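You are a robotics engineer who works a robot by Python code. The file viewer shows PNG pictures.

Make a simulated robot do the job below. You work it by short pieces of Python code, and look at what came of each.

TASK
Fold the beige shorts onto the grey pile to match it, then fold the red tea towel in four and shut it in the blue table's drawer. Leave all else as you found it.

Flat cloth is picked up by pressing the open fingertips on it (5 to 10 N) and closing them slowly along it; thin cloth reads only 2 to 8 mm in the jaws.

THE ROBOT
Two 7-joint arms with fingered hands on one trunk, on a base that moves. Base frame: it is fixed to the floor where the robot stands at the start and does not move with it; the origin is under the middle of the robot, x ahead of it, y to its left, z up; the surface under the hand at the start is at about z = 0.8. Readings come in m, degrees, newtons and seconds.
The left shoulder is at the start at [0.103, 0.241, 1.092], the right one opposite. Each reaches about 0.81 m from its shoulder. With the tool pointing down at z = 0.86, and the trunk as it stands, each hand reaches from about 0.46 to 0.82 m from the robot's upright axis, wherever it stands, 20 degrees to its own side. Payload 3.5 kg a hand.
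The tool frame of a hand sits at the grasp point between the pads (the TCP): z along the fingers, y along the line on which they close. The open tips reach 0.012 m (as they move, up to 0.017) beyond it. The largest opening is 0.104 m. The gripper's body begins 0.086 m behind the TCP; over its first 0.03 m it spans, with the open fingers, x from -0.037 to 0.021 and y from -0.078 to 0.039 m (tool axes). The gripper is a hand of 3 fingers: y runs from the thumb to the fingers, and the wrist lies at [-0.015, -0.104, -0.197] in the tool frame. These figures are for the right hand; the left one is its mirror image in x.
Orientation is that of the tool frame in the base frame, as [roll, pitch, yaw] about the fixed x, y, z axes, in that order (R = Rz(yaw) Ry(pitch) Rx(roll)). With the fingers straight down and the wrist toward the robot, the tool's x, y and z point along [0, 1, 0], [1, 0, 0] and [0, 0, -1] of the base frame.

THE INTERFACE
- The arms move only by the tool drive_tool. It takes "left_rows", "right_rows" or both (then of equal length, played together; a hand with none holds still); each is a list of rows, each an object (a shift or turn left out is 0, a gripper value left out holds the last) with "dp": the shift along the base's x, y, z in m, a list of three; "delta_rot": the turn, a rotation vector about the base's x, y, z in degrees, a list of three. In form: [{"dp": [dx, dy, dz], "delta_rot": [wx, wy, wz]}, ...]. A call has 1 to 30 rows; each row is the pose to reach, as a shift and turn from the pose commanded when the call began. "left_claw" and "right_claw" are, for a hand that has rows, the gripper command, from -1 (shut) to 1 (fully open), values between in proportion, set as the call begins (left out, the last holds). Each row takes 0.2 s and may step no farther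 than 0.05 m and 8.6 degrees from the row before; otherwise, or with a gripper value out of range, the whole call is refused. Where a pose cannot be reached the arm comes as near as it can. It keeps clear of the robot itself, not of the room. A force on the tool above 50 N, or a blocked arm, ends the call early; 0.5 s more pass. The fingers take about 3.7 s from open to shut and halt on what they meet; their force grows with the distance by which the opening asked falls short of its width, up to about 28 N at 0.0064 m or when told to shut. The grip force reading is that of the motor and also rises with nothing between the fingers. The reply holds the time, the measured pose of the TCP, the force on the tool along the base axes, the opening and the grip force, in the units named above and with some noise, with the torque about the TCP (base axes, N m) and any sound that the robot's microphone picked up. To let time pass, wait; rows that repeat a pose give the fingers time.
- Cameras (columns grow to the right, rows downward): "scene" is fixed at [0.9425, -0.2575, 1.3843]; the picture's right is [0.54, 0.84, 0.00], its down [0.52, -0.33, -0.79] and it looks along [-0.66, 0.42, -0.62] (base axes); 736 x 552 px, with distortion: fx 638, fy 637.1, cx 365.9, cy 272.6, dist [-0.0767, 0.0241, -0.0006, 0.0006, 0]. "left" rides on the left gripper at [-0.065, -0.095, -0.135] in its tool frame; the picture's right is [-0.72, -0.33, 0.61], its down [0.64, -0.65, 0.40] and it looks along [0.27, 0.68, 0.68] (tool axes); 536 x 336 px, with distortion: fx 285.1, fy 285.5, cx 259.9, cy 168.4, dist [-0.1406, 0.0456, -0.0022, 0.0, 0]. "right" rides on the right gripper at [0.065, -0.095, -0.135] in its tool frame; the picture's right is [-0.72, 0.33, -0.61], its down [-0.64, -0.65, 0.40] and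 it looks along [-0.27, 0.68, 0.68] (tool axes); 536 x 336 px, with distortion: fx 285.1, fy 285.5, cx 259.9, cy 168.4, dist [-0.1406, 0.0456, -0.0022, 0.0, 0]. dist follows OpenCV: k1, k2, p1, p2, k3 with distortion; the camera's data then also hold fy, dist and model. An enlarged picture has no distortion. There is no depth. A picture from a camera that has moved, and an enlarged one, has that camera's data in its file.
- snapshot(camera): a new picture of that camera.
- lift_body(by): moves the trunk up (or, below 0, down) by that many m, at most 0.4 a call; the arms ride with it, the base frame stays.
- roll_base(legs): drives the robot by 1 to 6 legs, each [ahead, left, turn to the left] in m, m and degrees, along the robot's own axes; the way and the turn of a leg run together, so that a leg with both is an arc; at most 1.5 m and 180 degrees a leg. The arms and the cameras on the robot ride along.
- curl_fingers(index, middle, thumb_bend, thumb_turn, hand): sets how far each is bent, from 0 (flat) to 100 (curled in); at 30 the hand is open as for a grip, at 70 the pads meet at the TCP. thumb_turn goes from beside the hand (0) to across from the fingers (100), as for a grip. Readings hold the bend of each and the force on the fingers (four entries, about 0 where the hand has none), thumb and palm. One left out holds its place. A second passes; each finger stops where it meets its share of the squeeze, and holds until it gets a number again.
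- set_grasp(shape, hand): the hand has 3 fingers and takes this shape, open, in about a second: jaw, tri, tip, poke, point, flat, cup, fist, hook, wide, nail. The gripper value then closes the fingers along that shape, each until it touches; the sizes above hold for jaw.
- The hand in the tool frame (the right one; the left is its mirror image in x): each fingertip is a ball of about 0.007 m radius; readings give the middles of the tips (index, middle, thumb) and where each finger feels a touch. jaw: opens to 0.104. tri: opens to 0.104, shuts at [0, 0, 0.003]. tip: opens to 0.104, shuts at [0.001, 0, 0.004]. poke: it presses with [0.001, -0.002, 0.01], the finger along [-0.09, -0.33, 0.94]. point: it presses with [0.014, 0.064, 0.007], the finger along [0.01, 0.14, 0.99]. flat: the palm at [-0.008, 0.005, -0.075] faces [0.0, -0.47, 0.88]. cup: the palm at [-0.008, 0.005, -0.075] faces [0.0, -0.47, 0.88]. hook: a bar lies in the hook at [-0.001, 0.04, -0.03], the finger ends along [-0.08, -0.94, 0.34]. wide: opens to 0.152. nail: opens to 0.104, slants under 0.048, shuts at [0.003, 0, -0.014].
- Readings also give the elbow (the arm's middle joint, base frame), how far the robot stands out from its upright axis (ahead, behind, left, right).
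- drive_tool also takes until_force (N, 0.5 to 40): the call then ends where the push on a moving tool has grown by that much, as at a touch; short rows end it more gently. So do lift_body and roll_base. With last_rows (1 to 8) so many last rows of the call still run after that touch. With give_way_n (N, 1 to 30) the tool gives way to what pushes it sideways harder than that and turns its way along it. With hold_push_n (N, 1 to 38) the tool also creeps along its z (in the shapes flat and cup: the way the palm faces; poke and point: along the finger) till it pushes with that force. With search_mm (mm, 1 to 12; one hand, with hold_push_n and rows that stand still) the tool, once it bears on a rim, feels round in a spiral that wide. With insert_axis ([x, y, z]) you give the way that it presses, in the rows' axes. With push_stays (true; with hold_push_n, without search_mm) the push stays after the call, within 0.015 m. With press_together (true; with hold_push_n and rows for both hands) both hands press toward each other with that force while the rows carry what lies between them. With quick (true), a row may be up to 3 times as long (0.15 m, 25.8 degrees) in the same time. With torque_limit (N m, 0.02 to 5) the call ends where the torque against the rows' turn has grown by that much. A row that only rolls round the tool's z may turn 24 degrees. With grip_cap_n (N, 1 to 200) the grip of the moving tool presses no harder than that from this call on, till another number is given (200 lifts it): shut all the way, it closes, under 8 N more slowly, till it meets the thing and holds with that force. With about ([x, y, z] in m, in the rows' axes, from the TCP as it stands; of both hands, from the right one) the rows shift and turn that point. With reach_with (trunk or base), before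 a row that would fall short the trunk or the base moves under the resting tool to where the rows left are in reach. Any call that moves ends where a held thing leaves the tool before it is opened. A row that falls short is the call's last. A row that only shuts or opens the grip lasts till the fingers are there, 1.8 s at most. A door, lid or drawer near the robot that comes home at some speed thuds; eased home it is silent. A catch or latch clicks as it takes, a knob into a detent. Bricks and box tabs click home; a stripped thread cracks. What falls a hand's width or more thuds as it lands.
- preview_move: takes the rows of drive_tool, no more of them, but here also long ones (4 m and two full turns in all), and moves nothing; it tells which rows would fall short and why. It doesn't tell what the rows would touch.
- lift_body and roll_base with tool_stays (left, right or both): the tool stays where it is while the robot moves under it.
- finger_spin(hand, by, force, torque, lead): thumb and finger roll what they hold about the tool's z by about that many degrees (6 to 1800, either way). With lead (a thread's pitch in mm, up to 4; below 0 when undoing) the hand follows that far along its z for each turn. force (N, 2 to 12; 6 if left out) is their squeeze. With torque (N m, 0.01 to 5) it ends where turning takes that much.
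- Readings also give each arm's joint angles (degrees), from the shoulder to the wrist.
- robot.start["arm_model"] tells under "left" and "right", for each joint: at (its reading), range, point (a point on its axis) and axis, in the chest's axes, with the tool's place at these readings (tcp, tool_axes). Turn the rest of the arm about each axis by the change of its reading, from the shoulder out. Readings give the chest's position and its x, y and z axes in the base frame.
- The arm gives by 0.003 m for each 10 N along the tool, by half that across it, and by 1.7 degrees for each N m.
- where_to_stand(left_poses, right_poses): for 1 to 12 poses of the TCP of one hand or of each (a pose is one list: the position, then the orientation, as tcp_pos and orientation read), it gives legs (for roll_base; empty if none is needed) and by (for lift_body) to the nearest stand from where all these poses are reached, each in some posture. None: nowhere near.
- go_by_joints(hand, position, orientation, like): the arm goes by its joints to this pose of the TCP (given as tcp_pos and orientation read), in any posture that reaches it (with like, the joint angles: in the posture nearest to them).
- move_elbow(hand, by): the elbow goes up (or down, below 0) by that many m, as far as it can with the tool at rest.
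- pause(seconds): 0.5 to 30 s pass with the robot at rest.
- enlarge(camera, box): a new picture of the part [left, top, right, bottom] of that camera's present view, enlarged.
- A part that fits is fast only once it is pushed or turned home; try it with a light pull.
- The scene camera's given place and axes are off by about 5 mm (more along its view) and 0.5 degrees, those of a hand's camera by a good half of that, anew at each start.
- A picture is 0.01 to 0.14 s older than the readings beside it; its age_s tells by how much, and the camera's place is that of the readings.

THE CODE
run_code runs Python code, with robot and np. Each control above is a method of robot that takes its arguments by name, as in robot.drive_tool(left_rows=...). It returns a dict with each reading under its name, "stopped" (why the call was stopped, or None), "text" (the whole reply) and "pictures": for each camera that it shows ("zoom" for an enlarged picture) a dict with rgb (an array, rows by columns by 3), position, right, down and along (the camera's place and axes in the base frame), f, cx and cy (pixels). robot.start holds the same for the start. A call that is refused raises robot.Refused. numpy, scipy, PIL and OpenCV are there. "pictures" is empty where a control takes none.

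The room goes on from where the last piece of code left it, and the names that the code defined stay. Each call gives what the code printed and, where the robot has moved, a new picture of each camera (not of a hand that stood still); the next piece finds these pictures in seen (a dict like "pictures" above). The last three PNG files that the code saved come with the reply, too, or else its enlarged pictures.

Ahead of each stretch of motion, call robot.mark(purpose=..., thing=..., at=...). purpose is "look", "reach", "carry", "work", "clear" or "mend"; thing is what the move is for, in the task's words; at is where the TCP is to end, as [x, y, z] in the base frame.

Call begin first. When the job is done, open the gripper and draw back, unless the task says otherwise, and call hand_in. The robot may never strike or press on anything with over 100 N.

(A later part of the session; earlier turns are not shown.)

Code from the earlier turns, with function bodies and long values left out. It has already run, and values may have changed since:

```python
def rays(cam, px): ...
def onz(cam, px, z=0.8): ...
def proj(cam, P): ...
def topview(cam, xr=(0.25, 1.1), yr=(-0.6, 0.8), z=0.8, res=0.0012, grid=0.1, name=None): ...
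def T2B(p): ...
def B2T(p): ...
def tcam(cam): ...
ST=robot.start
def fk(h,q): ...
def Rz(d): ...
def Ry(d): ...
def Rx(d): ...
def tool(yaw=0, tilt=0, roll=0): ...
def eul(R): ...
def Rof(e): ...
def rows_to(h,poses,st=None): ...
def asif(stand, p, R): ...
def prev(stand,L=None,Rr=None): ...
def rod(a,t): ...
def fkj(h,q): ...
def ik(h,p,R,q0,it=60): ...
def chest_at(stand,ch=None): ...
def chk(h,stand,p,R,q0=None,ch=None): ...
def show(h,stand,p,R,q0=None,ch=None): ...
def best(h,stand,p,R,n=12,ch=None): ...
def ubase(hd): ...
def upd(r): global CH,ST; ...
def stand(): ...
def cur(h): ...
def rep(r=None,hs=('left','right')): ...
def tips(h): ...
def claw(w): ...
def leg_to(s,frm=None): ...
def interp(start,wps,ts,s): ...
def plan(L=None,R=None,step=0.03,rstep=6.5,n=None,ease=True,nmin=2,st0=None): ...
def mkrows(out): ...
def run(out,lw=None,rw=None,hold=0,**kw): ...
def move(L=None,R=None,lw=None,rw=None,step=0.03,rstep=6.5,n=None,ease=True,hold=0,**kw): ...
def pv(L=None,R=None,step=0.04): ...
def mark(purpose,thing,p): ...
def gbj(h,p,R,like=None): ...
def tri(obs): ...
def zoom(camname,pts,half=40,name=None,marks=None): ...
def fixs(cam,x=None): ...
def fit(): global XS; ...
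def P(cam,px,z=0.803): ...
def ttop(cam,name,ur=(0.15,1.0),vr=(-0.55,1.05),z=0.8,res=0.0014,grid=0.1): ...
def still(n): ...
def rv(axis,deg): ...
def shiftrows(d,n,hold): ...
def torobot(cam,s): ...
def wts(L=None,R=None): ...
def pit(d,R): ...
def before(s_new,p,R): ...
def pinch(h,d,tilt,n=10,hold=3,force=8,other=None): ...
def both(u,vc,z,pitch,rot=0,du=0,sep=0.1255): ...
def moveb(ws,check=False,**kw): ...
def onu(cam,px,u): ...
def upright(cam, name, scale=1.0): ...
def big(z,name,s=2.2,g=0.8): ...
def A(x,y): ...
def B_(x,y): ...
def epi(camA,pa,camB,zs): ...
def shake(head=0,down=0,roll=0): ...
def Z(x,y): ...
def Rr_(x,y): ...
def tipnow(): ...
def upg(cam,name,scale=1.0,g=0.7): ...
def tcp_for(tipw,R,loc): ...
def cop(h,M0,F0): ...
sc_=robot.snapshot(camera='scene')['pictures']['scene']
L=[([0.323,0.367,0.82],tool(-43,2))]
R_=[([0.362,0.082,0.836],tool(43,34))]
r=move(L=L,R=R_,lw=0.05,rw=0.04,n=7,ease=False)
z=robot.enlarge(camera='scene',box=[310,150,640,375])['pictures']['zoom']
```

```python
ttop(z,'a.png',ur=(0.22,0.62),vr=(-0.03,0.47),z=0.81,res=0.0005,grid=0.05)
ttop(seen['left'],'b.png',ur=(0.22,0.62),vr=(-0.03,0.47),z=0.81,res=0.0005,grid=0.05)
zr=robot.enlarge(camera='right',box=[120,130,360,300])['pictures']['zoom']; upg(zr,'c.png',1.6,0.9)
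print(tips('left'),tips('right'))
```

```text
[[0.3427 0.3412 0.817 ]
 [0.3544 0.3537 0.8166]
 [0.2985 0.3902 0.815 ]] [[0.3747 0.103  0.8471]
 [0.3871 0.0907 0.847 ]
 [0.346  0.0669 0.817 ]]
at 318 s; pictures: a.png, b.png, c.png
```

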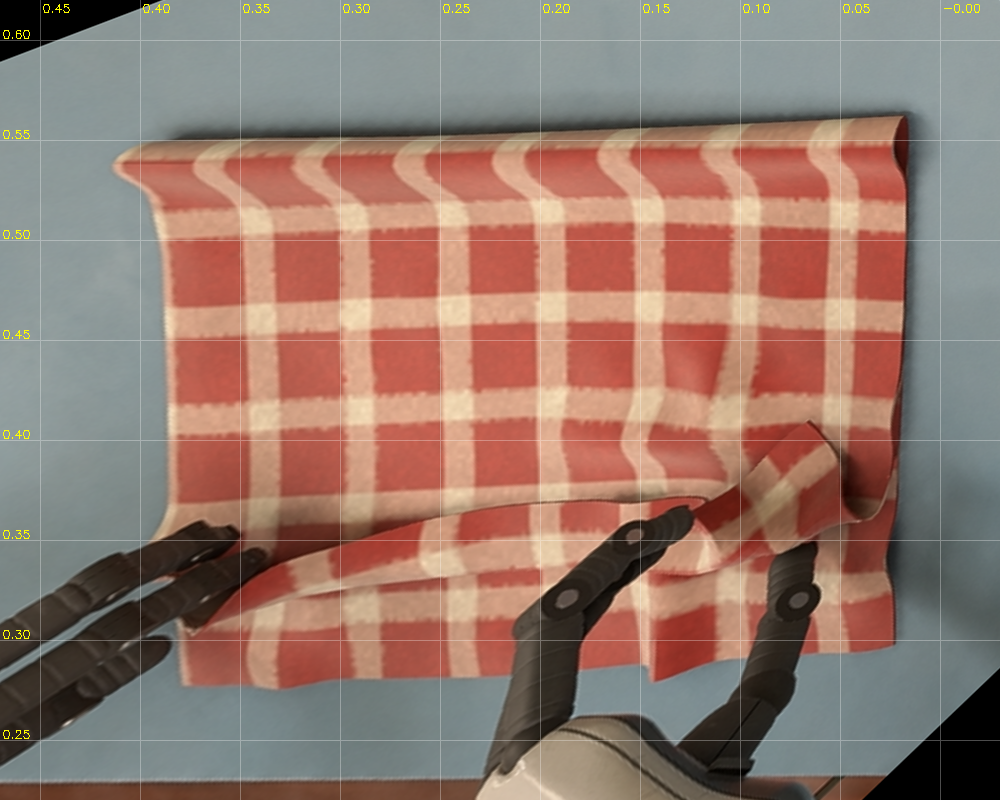

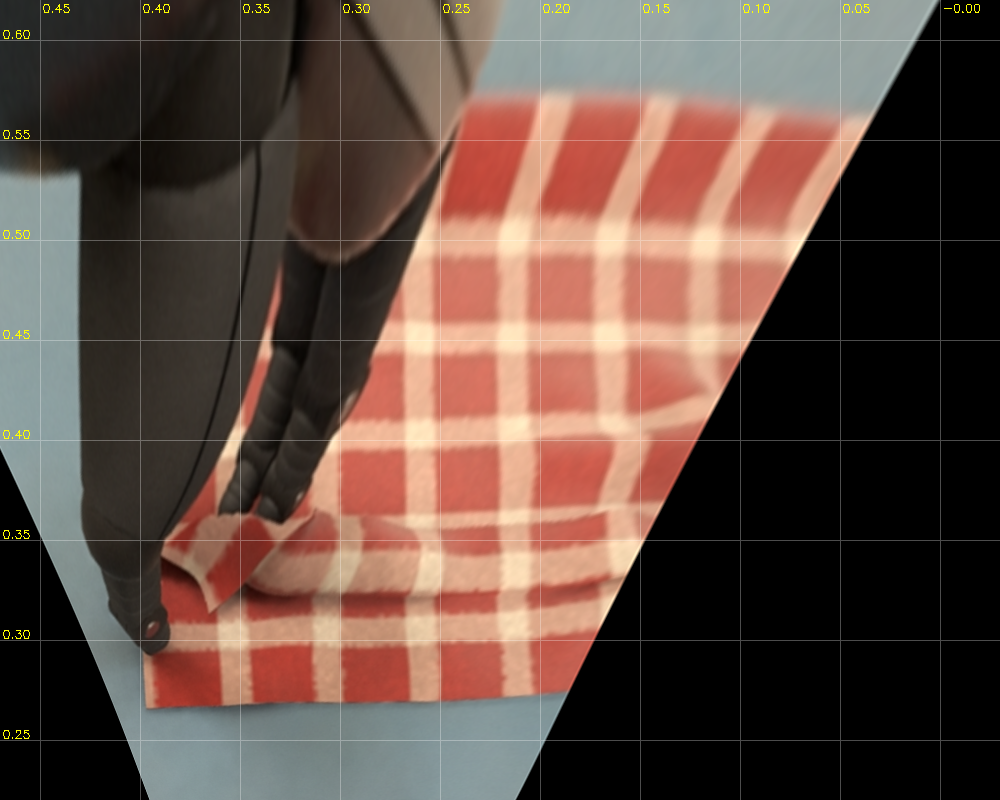

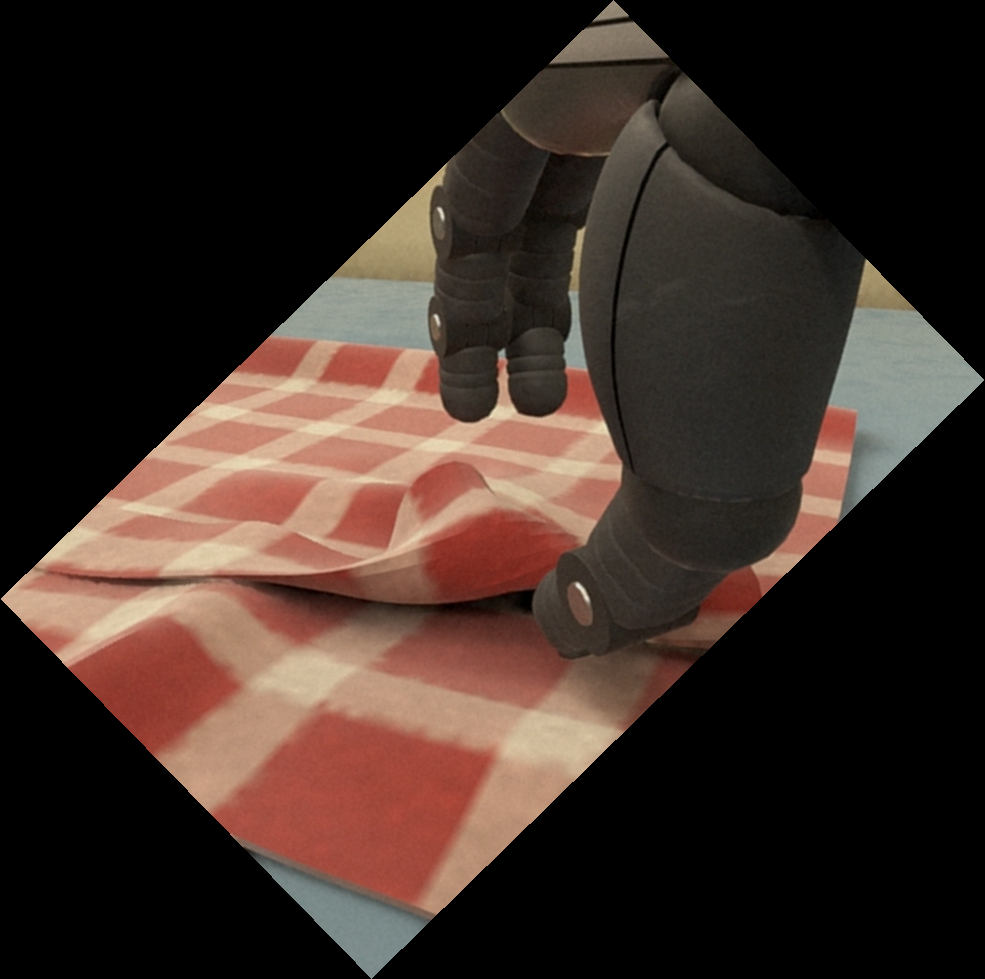

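```python
def fm(h): t=np.array(ST[h+'_fingertips']); return (t[0]+t[1])/2
def byf(h,tip,R): return (np.array(tip)-R@fm(h),R)
mark('work','red tea towel',[0.25,0.06,0.82])
RL=tool(-25,-7); RR=tool(15,-10)
# right hand: lift the thumb over the flap and drop the fingers behind its lip; the left waits
R_=[byf('right',[0.40,0.10,0.852],tool(35,14)),byf('right',[0.422,0.104,0.838],tool(20,-8)),byf('right',[0.42,0.104,0.8145],tool(15,-22))]
for p,R in R_: print(np.round(p+np.array(ST['right_fingertips'])@R.T,3).tolist())
r=move(R=R_,step=0.015); rep(r,['right'])
z=robot.enlarge(camera='scene',box=[330,190,500,318])['pictures']['zoom']; big(z,'c.png',1.4)
zr=robot.enlarge(camera='right',box=[120,100,400,300])['pictures']['zoom']; upg(zr,'b.png',1.4,0.9)
```

```text
[[0.395, 0.107, 0.852], [0.405, 0.093, 0.852], [0.355, 0.071, 0.839]]
[[0.419, 0.112, 0.838], [0.425, 0.096, 0.838], [0.37, 0.087, 0.846]]
[[0.418, 0.112, 0.815], [0.422, 0.096, 0.814], [0.371, 0.093, 0.836]]
{"right joints allow a turn about the tool's z of": [90.0, -70.0]}
t 320.9 stand (-0.1985, 0.2431, 0.8) chest [ 0.08 -0.    1.1 ]
  right [0.3967 0.1004 0.8284] y [ 0.9   0.24 -0.37] z [-0.36 -0.09 -0.93] F [-0.2  1.  -0.5] open 0.04 gf 0.0 q [116, 25, -120, 80, 97, -56, 38]
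at 321 s; pictures: scene, right, c.png, b.png
```

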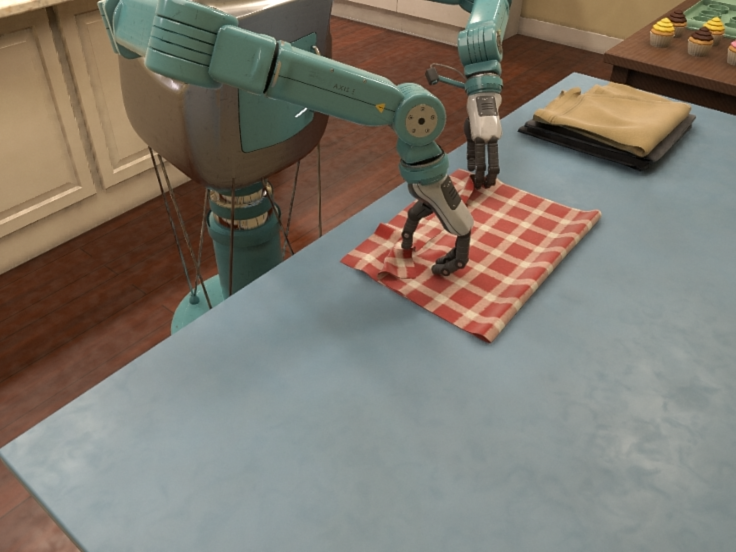

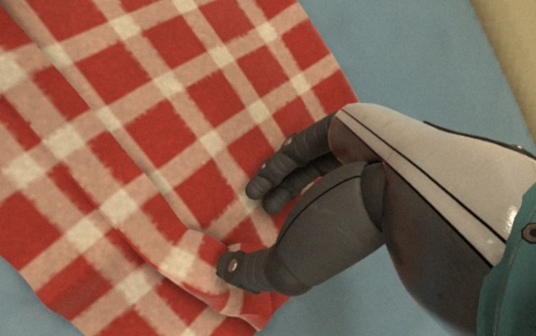

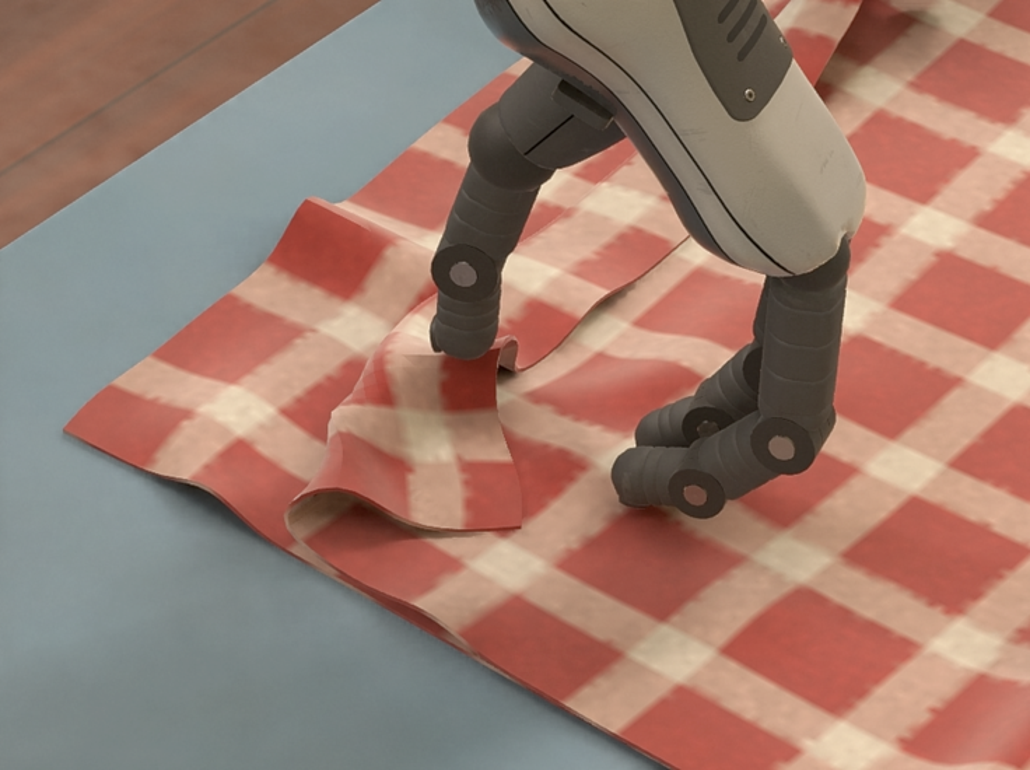

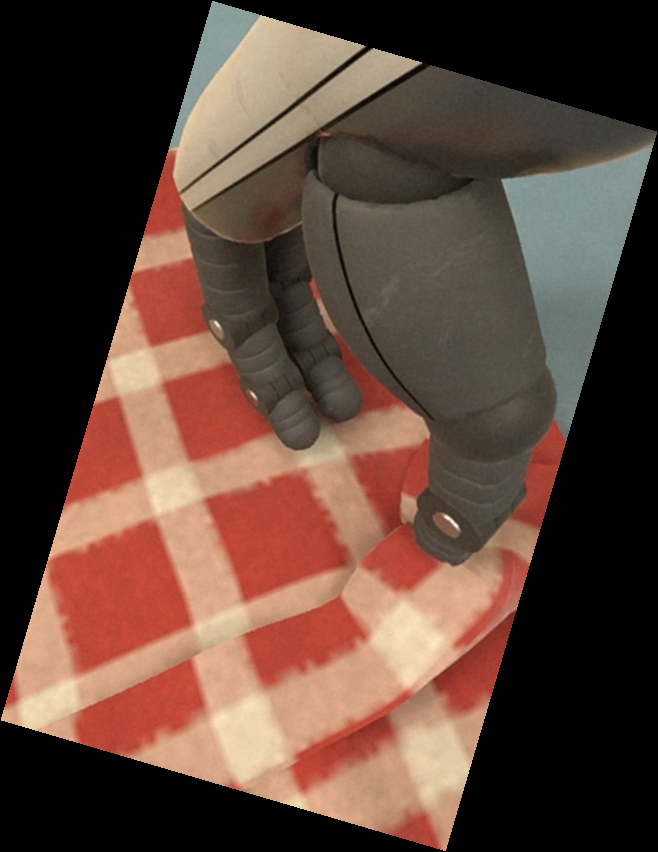

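```python
R_=[byf('right',[0.395,0.099,0.813],tool(15,-21)),byf('right',[0.34,0.083,0.8135],tool(17,-17)),byf('right',[0.295,0.064,0.8145],tool(19,-12)),byf('right',[0.28,0.055,0.86],tool(19,-3))]
L=[byf('left',[0.343,0.348,0.8145],tool(-35,-6)),byf('left',[0.31,0.358,0.8135],tool(-28,-8)),byf('left',[0.277,0.37,0.8145],tool(-25,-8)),byf('left',[0.275,0.378,0.86],tool(-25,-2))]
pv(L=L,R=R_)
r=move(L=L,R=R_,step=0.014); rep(r)
z=robot.enlarge(camera='scene',box=[310,150,640,375])['pictures']['zoom']; big(z,'c.png',1.6)
ttop(z,'a.png',ur=(0.22,0.62),vr=(-0.03,0.47),z=0.804,res=0.0005,grid=0.05)
```

```text
8 every row is in reach
{"left joints allow a turn about the tool's z of": [220.0, -110.0], "right joints allow a turn about the tool's z of": [110.0, -220.0]}
t 324.3 stand (-0.1985, 0.2431, 0.8) chest [ 0.08 -0.    1.1 ]
  left [0.2451 0.3894 0.8651] y [ 0.91 -0.42 -0.03] z [-0.03  0.01 -1.  ] F [ 0.1 -0.3  0.2] open 0.05 gf 0.2 q [94, 54, -88, 136, 53, -72, 61]
  right [0.2545 0.0486 0.8663] y [ 0.94  0.32 -0.05] z [-0.05 -0.02 -1.  ] F [0.  0.7 0.1] open 0.0396 gf 0.1 q [125, 61, -121, 137, 56, -58, 69]
at 324 s; pictures: scene, right, left, c.png, a.png
```

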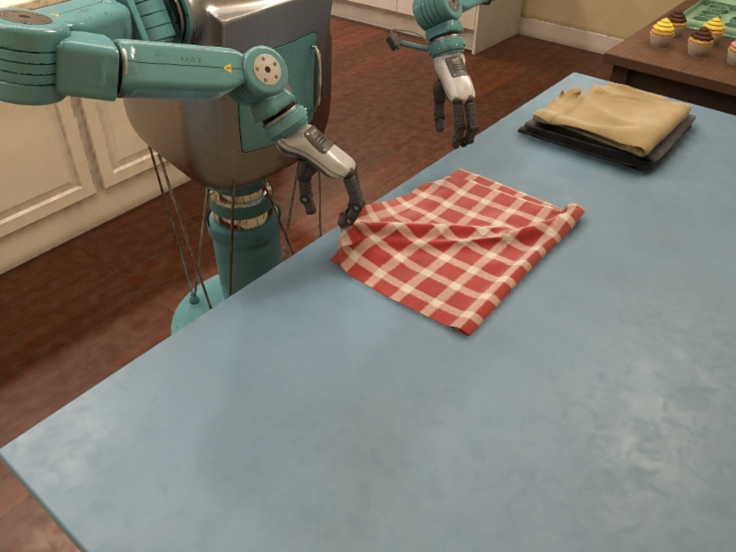

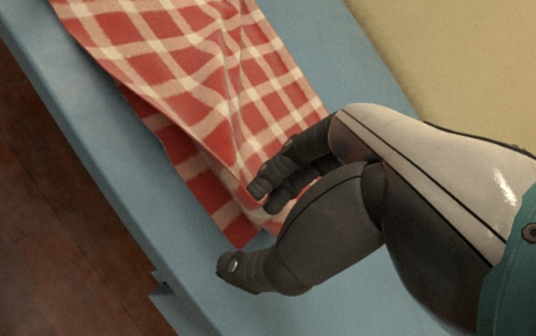

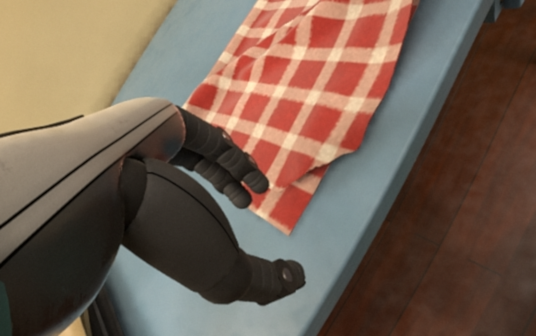

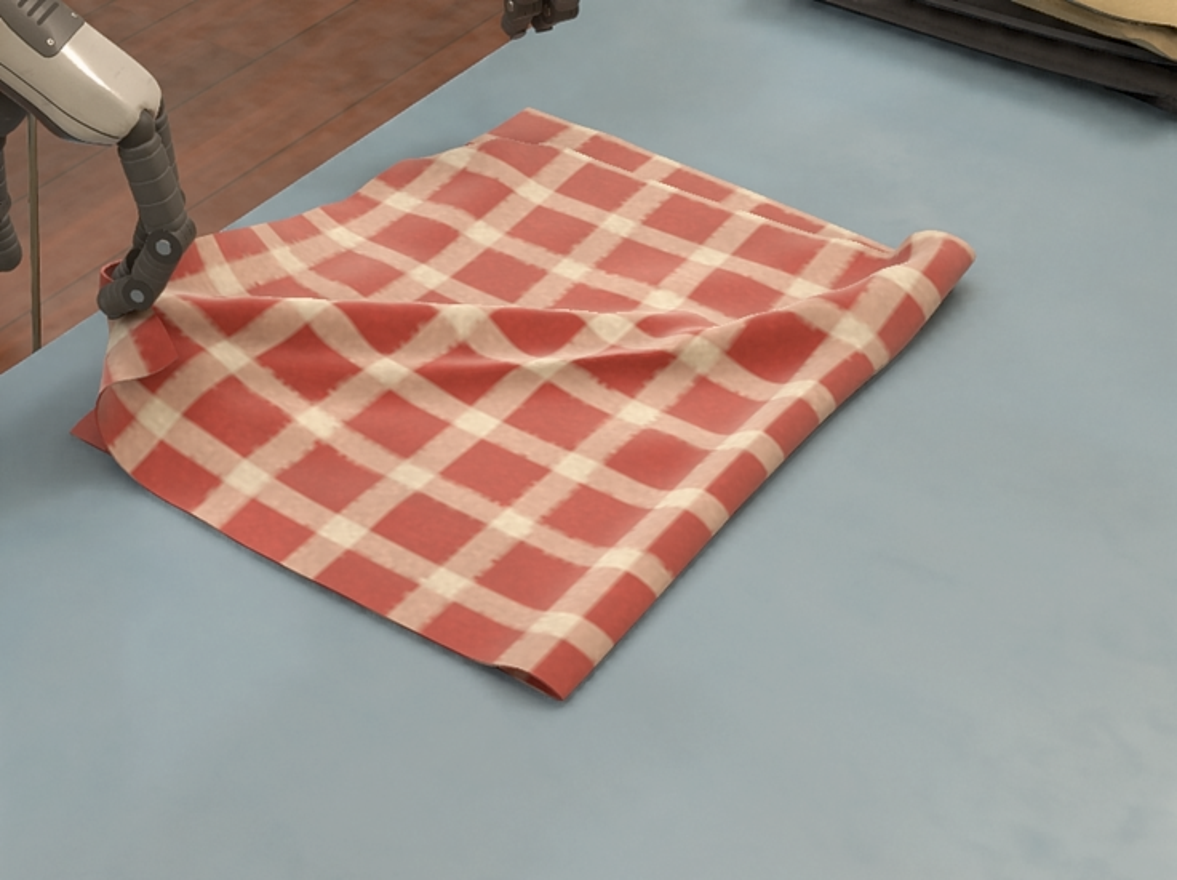

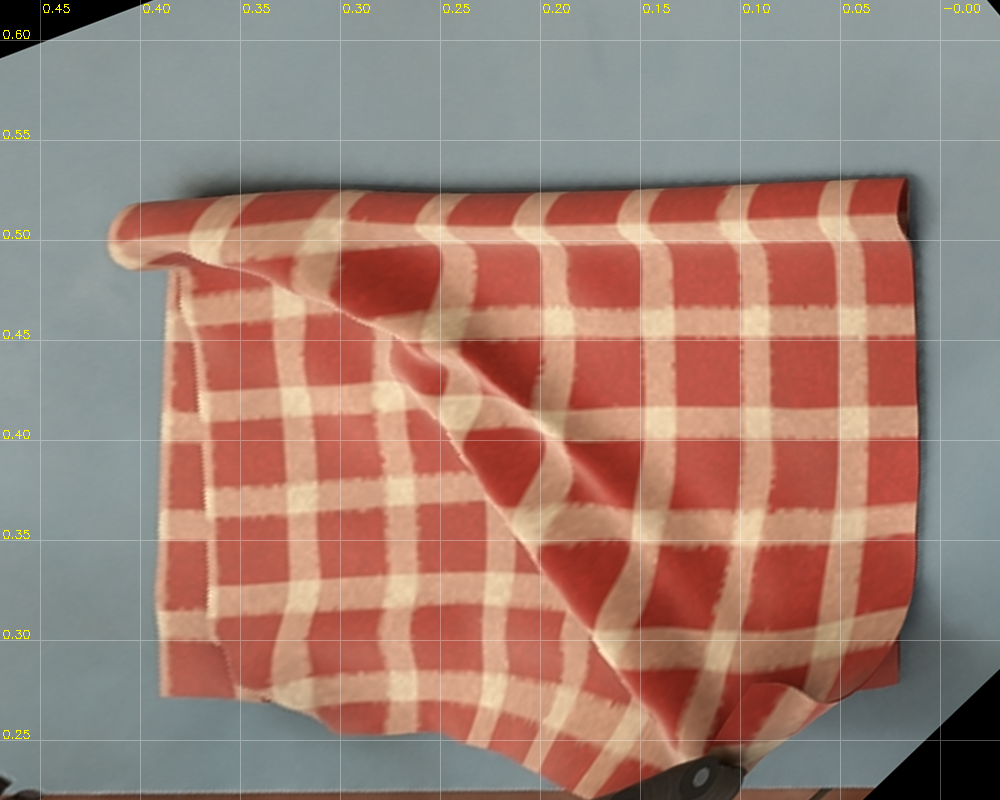

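```python
mark('mend','red tea towel',[0.50,0.04,0.86])
R_=[byf('right',[0.315,0.062,0.84],tool(17,4)),byf('right',[0.36,0.062,0.855],tool(12,16)),([0.42,0.05,0.895],tool(6,12)),([0.48,0.042,0.885],tool(0,3))]
L=[([0.29,0.385,0.875],tool(-20,0)),([0.35,0.378,0.885],tool(-14,0)),([0.42,0.37,0.89],tool(-8,0)),([0.48,0.362,0.885],tool(-4,2))]
pv(L=L,R=R_)
r=move(L=L,R=R_,step=0.022,lw=0.046); rep(r)
z=robot.enlarge(camera='scene',box=[310,150,640,375])['pictures']['zoom']; big(z,'c.png',1.6)
ttop(z,'a.png',ur=(0.20,0.60),vr=(-0.03,0.47),z=0.804,res=0.0005,grid=0.05)
```

```text
10 every row is in reach
{"left joints allow a turn about the tool's z of": [80.0, -80.0], "right joints allow a turn about the tool's z of": [90.0, -80.0]}
t 327.9 stand (-0.1985, 0.2431, 0.8) chest [ 0.079 -0.001  1.101]
  left [0.48   0.3621 0.8858] y [ 1.   -0.07  0.03] z [ 0.03  0.   -1.  ] F [-0.3  0.2  0.2] open 0.0455 gf 0.1 q [98, 25, -86, 79, 54, -67, 55]
  right [0.4793 0.0419 0.8846] y [1.   0.01 0.05] z [ 0.05  0.   -1.  ] F [0.2 0.  0.3] open 0.0396 gf 0.1 q [117, 36, -115, 86, 66, -50, 64]
at 328 s; pictures: scene, right, left, c.png, a.png
```

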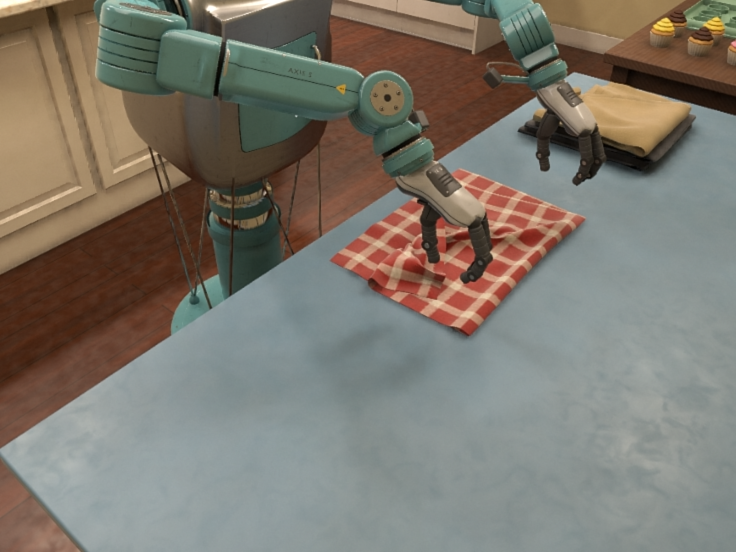

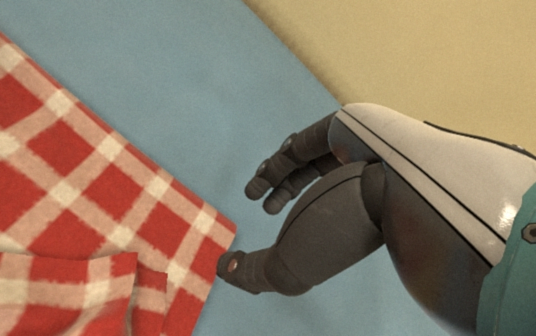

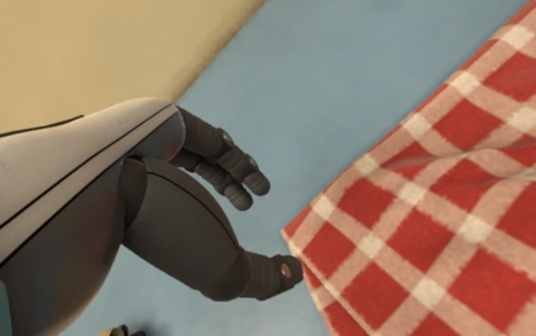

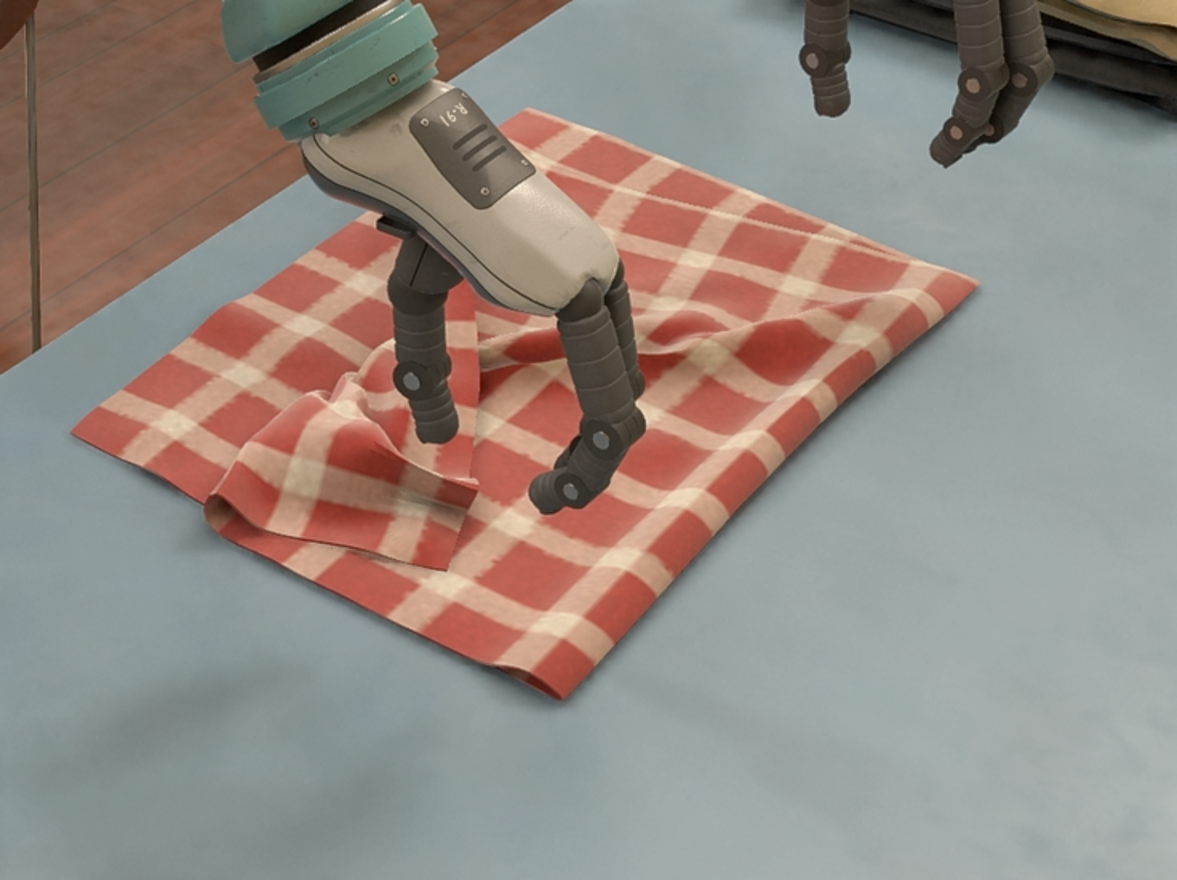

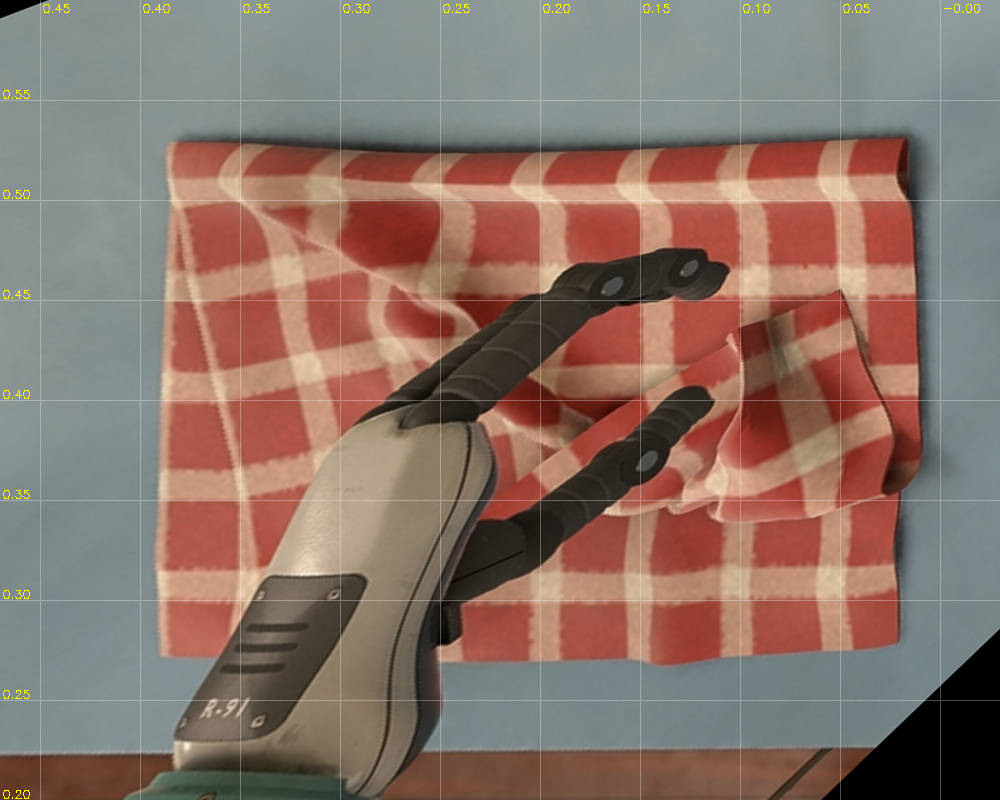

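```python
ttop(seen['left'],'a.png',ur=(0.42,0.60),vr=(0.25,0.45),z=0.805,res=0.0003,grid=0.025)
ttop(seen['right'],'b.png',ur=(0.42,0.60),vr=(-0.03,0.17),z=0.805,res=0.0003,grid=0.025)
print(ST['left_fingertips'],ST['right_fingertips'])
```

```text
[[-0.0057, 0.0304, 0.0044], [0.0108, 0.0301, 0.0032], [-0.0003, -0.0318, 0.0026]] [[0.0056, 0.0265, 0.0042], [-0.0109, 0.0273, 0.0042], [-0.0004, -0.0279, 0.0032]]
at 328 s; pictures: a.png, b.png
```

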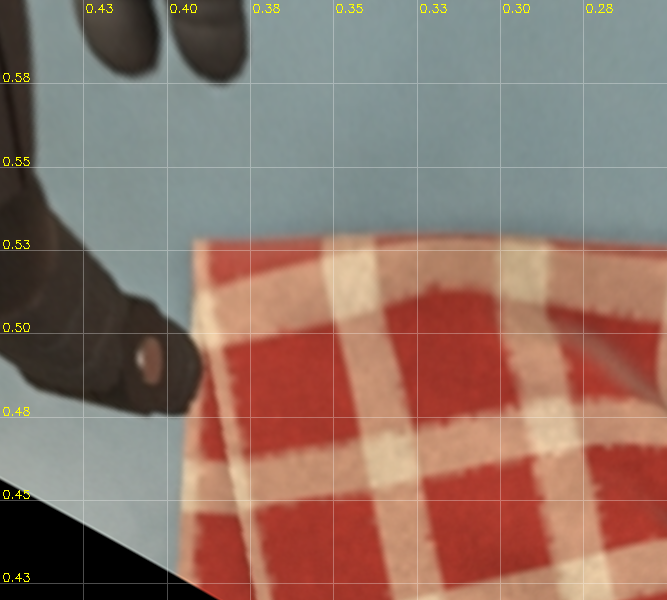

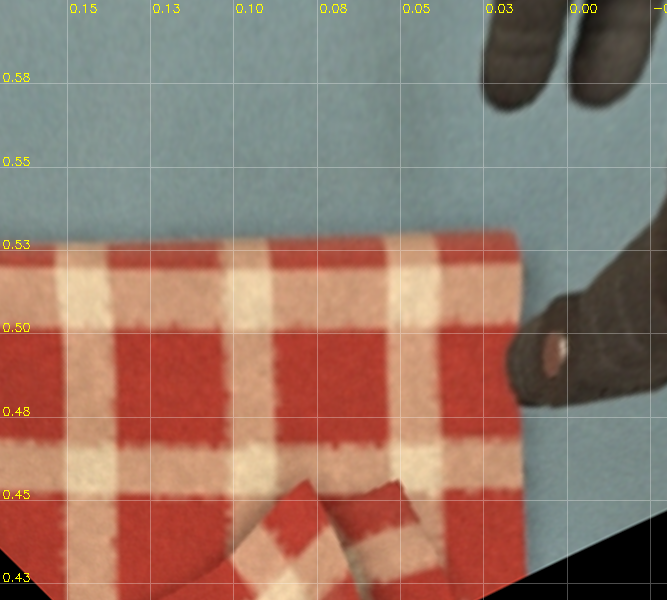

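```python
RL=tool(2,-1); RR=tool(0,-1)
mark('reach','red tea towel',[0.512,0.038,0.814])
r=move(L=[([0.508,0.367,0.845],RL),([0.5115,0.368,0.826],RL)],R=[([0.508,0.039,0.845],RR),([0.512,0.038,0.826],RR)],lw=0.042,rw=0.043,step=0.02,hold=2)
M0={h:np.array(ST[h+'_moment']) for h in ('left','right')}; F0={h:np.array(ST[h+'_force']) for h in ('left','right')}
r=move(L=[([0.5115,0.368,0.817],RL)],R=[([0.512,0.038,0.817],RR)],n=1,ease=False)
r=upd(robot.drive_tool(left_rows=still(6),right_rows=still(6),hold_push_n=6.5)); rep(r)
for h in ('left','right'): print(h,tips(h),cop(h,M0[h],F0[h]))
z=zoom('scene',[[0.51,0.04,0.805]],half=62,name='a.png')
z=zoom('scene',[[0.51,0.37,0.805]],half=62,name='b.png')
```

```text
{'left_mean force': [0.16, 0.16, 4.58], 'right_mean force': [0.57, -0.33, 4.58], "left joints allow a turn about the tool's z of": [50.0, -50.0], "right joints allow a turn about the tool's z of": [70.0, -60.0]}
t 332.1 stand (-0.1985, 0.2431, 0.8) chest [ 0.079 -0.001  1.099]
  left [0.5114 0.3682 0.8122] y [ 1.    0.04 -0.02] z [-0.02 -0.   -1.  ] F [0.9 0.4 7.4] open 0.0425 gf 0.1 q [92, 17, -86, 60, 52, -61, 54]
  right [0.5115 0.0381 0.8134] y [ 1.   -0.   -0.02] z [-0.02  0.   -1.  ] F [ 0.9 -0.9  6.5] open 0.0425 gf 0.0 q [108, 28, -116, 68, 72, -44, 55]
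left [[0.5395 0.3629 0.8078]
 [0.5391 0.3804 0.8078]
 [0.4834 0.3668 0.8105]] (array([0.6923, 0.825 , 7.3   ]), array([-0.1179,  0.2177, -0.05  ]), np.float64(-0.031577019254520625), np.float64(-0.016360218621928498))
right [[0.54   0.0443 0.809 ]
 [0.5399 0.027  0.8087]
 [0.4825 0.0377 0.8119]] (array([ 0.9552, -1.5772,  6.2   ]), array([0.1002, 0.2407, 0.07  ]), np.float64(-0.0407066276715115), np.float64(0.019143999372594568))
at 332 s; pictures: scene, right, left, a.png, b.png
```

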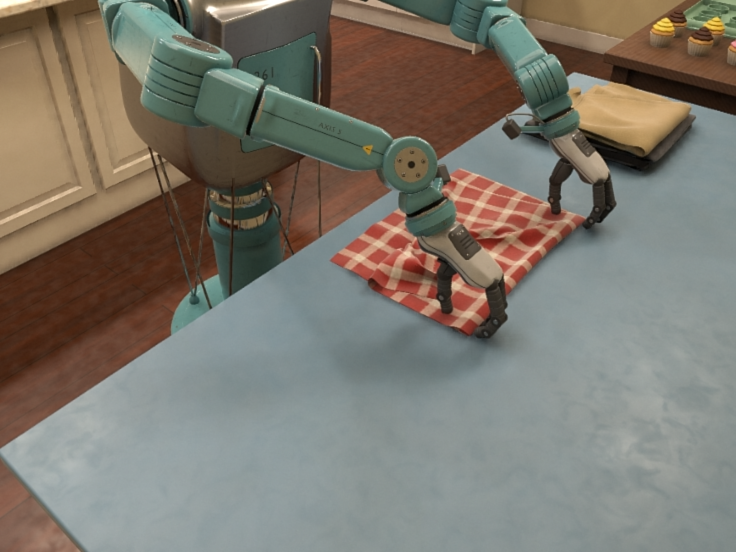

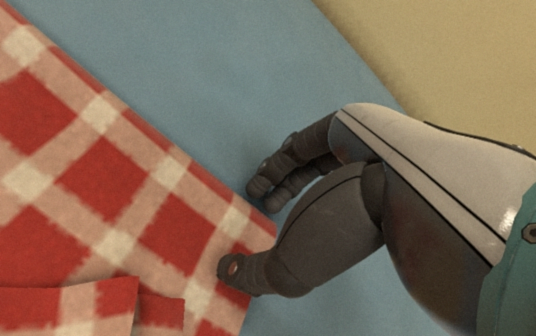

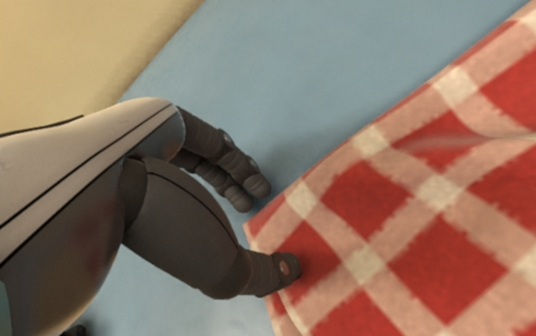

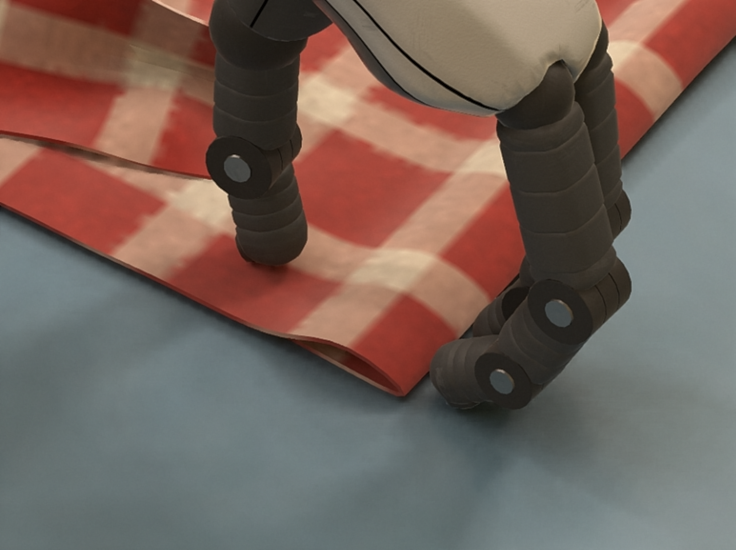

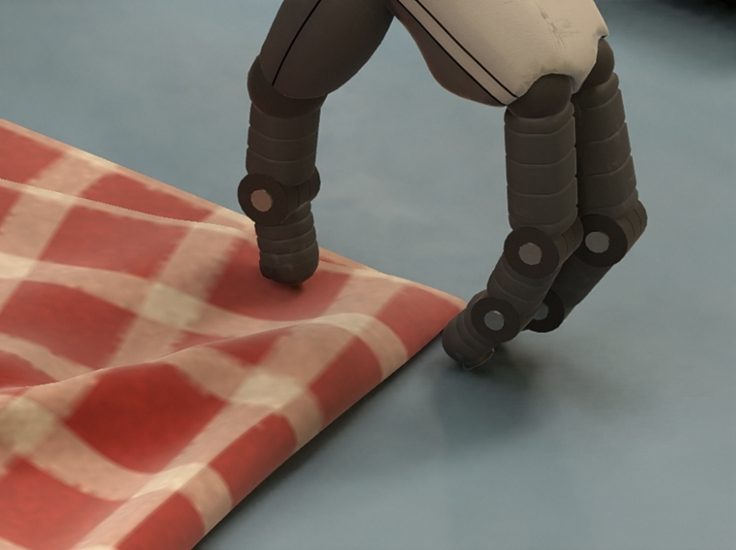

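```python
r=upd(robot.drive_tool(left_rows=pinch('left',[0.011,0,0],-3,n=7,hold=4),right_rows=pinch('right',[0.011,0,0],-3,n=7,hold=4),left_claw=-1,right_claw=-1,hold_push_n=6.5)); rep(r)
for h in ('left','right'): t=tips(h); print(h,t,np.linalg.norm(t[:2]-t[2],axis=1))
z=zoom('scene',[[0.51,0.04,0.805]],half=62,name='a.png')
z=zoom('scene',[[0.51,0.37,0.805]],half=62,name='b.png')
z=robot.enlarge(camera='scene',box=[310,150,640,375])['pictures']['zoom']
ttop(z,'c.png',ur=(0.20,0.60),vr=(-0.03,0.47),z=0.804,res=0.0005,grid=0.05)
```

```text
{'left_mean force': [1.06, 0.46, 5.05], 'right_mean force': [-0.86, 0.3, 6.64], "left joints allow a turn about the tool's z of": [40.0, -30.0], "right joints allow a turn about the tool's z of": [50.0, -40.0]}
t 334.8 stand (-0.1985, 0.2431, 0.8) chest [ 0.079 -0.     1.1  ]
  left [0.5226 0.3675 0.811 ] y [ 1.    0.04 -0.06] z [-0.06 -0.01 -1.  ] F [ 1.4 -0.2  5.7] open 0.0 gf 28.1 q [92, 12, -84, 50, 56, -61, 46]
  right [0.5217 0.0388 0.8131] y [ 1.   -0.   -0.07] z [-0.07  0.   -1.  ] F [-1.3 -0.   6.7] open 0.0 gf 27.5 q [105, 24, -113, 58, 80, -46, 45]
left [[0.5221 0.3613 0.8089]
 [0.5204 0.3797 0.8083]
 [0.5095 0.3688 0.8089]] [0.0146 0.0154]
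right [[0.5218 0.0444 0.8102]
 [0.5231 0.0288 0.8095]
 [0.5059 0.0385 0.8113]] [0.017  0.0198]
at 335 s; pictures: scene, right, left, a.png, b.png, c.png
```

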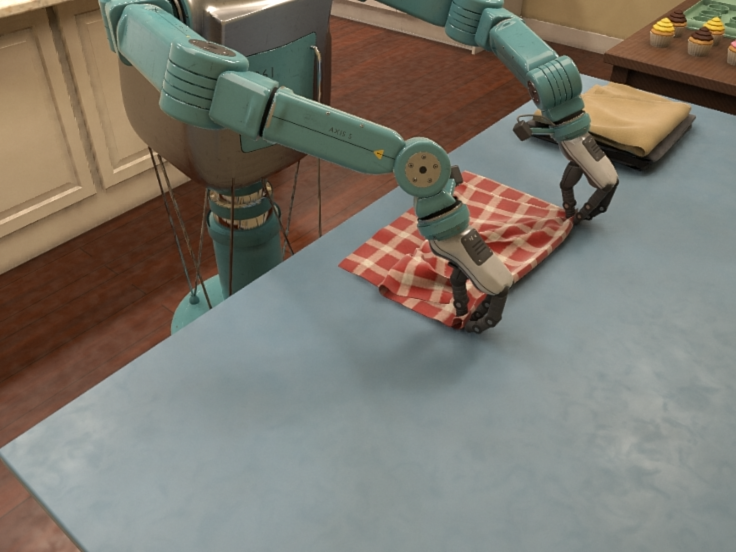

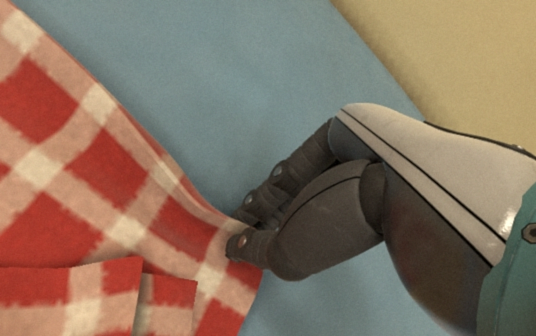

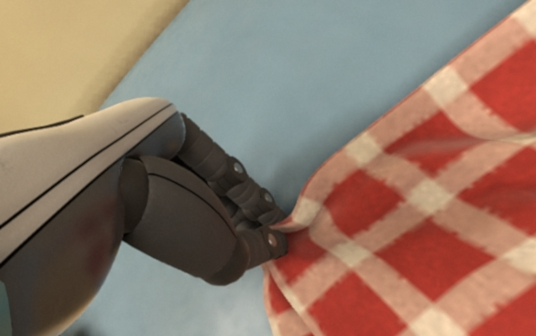

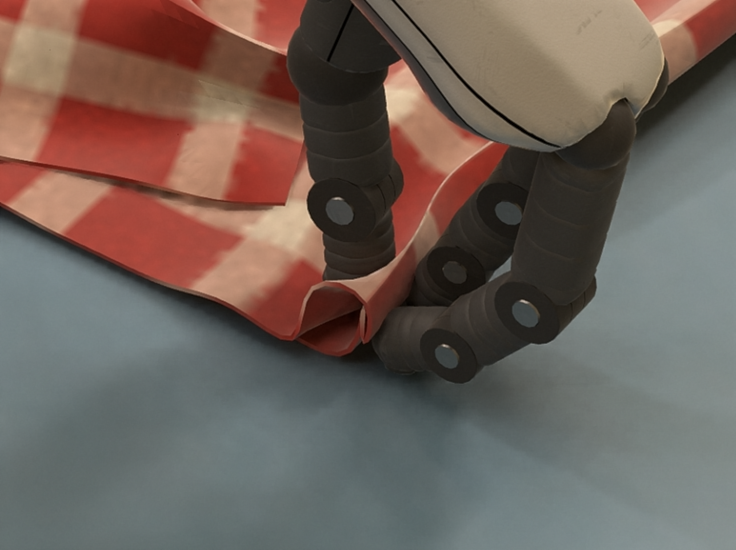

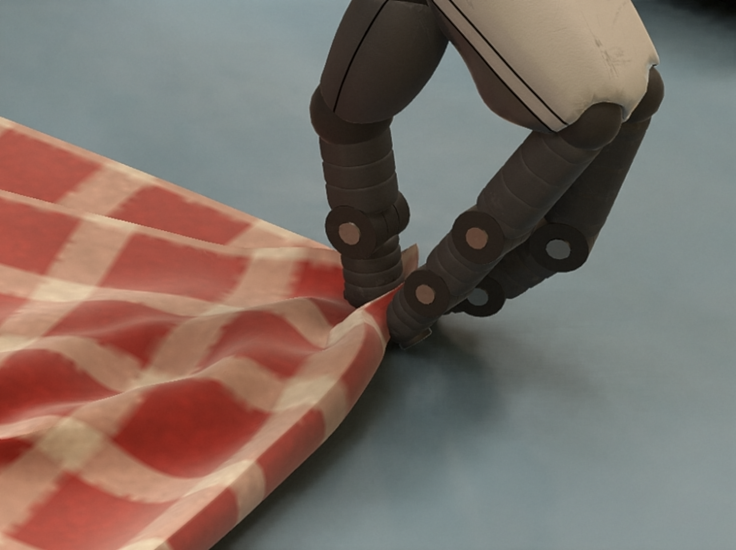

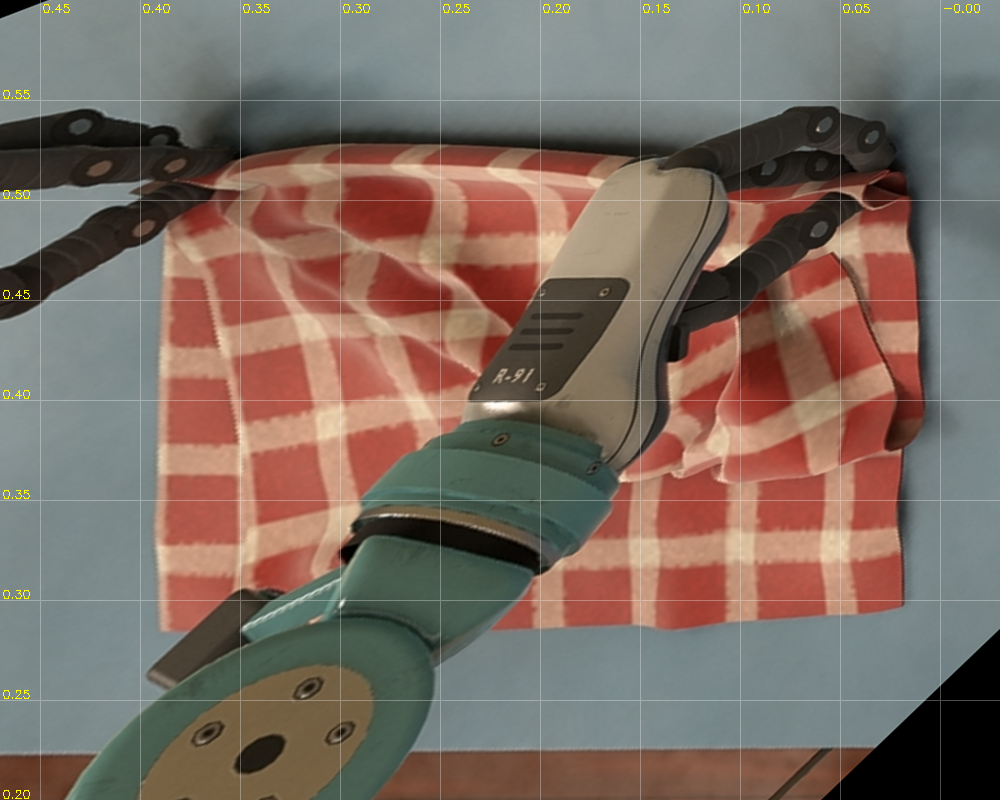

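```python
mark('mend','red tea towel',[0.36,0.075,1.11])
pl,Rl=cur('left'); pr,Rr=cur('right')
L=[(pl+[-0.003,0,0.03],tool(2,0)),([0.44,0.385,0.97],pit(15,tool(0))),([0.36,0.409,1.11],pit(30,tool(0)))]
R_=[(pr+[-0.003,0,0.03],tool(0,0)),([0.44,0.054,0.97],pit(15,tool(0))),([0.36,0.078,1.11],pit(30,tool(0)))]
pv(L=L,R=R_)
r=move(L=L,R=R_,step=0.025,hold=2); rep(r)
z=robot.enlarge(camera='scene',box=[330,0,650,290])['pictures']['zoom']; big(z,'c.png',1.6)
```

```text
11 every row is in reach
{'left_mean force': [-1.09, -0.15, 1.07], 'right_mean force': [1.31, -0.35, -0.08], "left joints allow a turn about the tool's z of": [230.0, -100.0], "right joints allow a turn about the tool's z of": [100.0, -230.0]}
t 338.7 stand (-0.1985, 0.2431, 0.8) chest [ 0.08  -0.001  1.1  ]
  left [0.3598 0.41   1.1058] y [ 0.87 -0.    0.49] z [ 0.49  0.01 -0.87] F [-1.  -0.2  1. ] open 0.0 gf 28.4 q [114, 46, -74, 127, 46, -91, 74]
  right [0.3606 0.0767 1.1054] y [0.87 0.   0.5 ] z [ 0.5   0.   -0.87] F [ 1.4 -0.7 -0.1] open 0.0 gf 28.1 q [142, 49, -105, 129, 52, -76, 88]
at 339 s; pictures: scene, right, left, c.png
```

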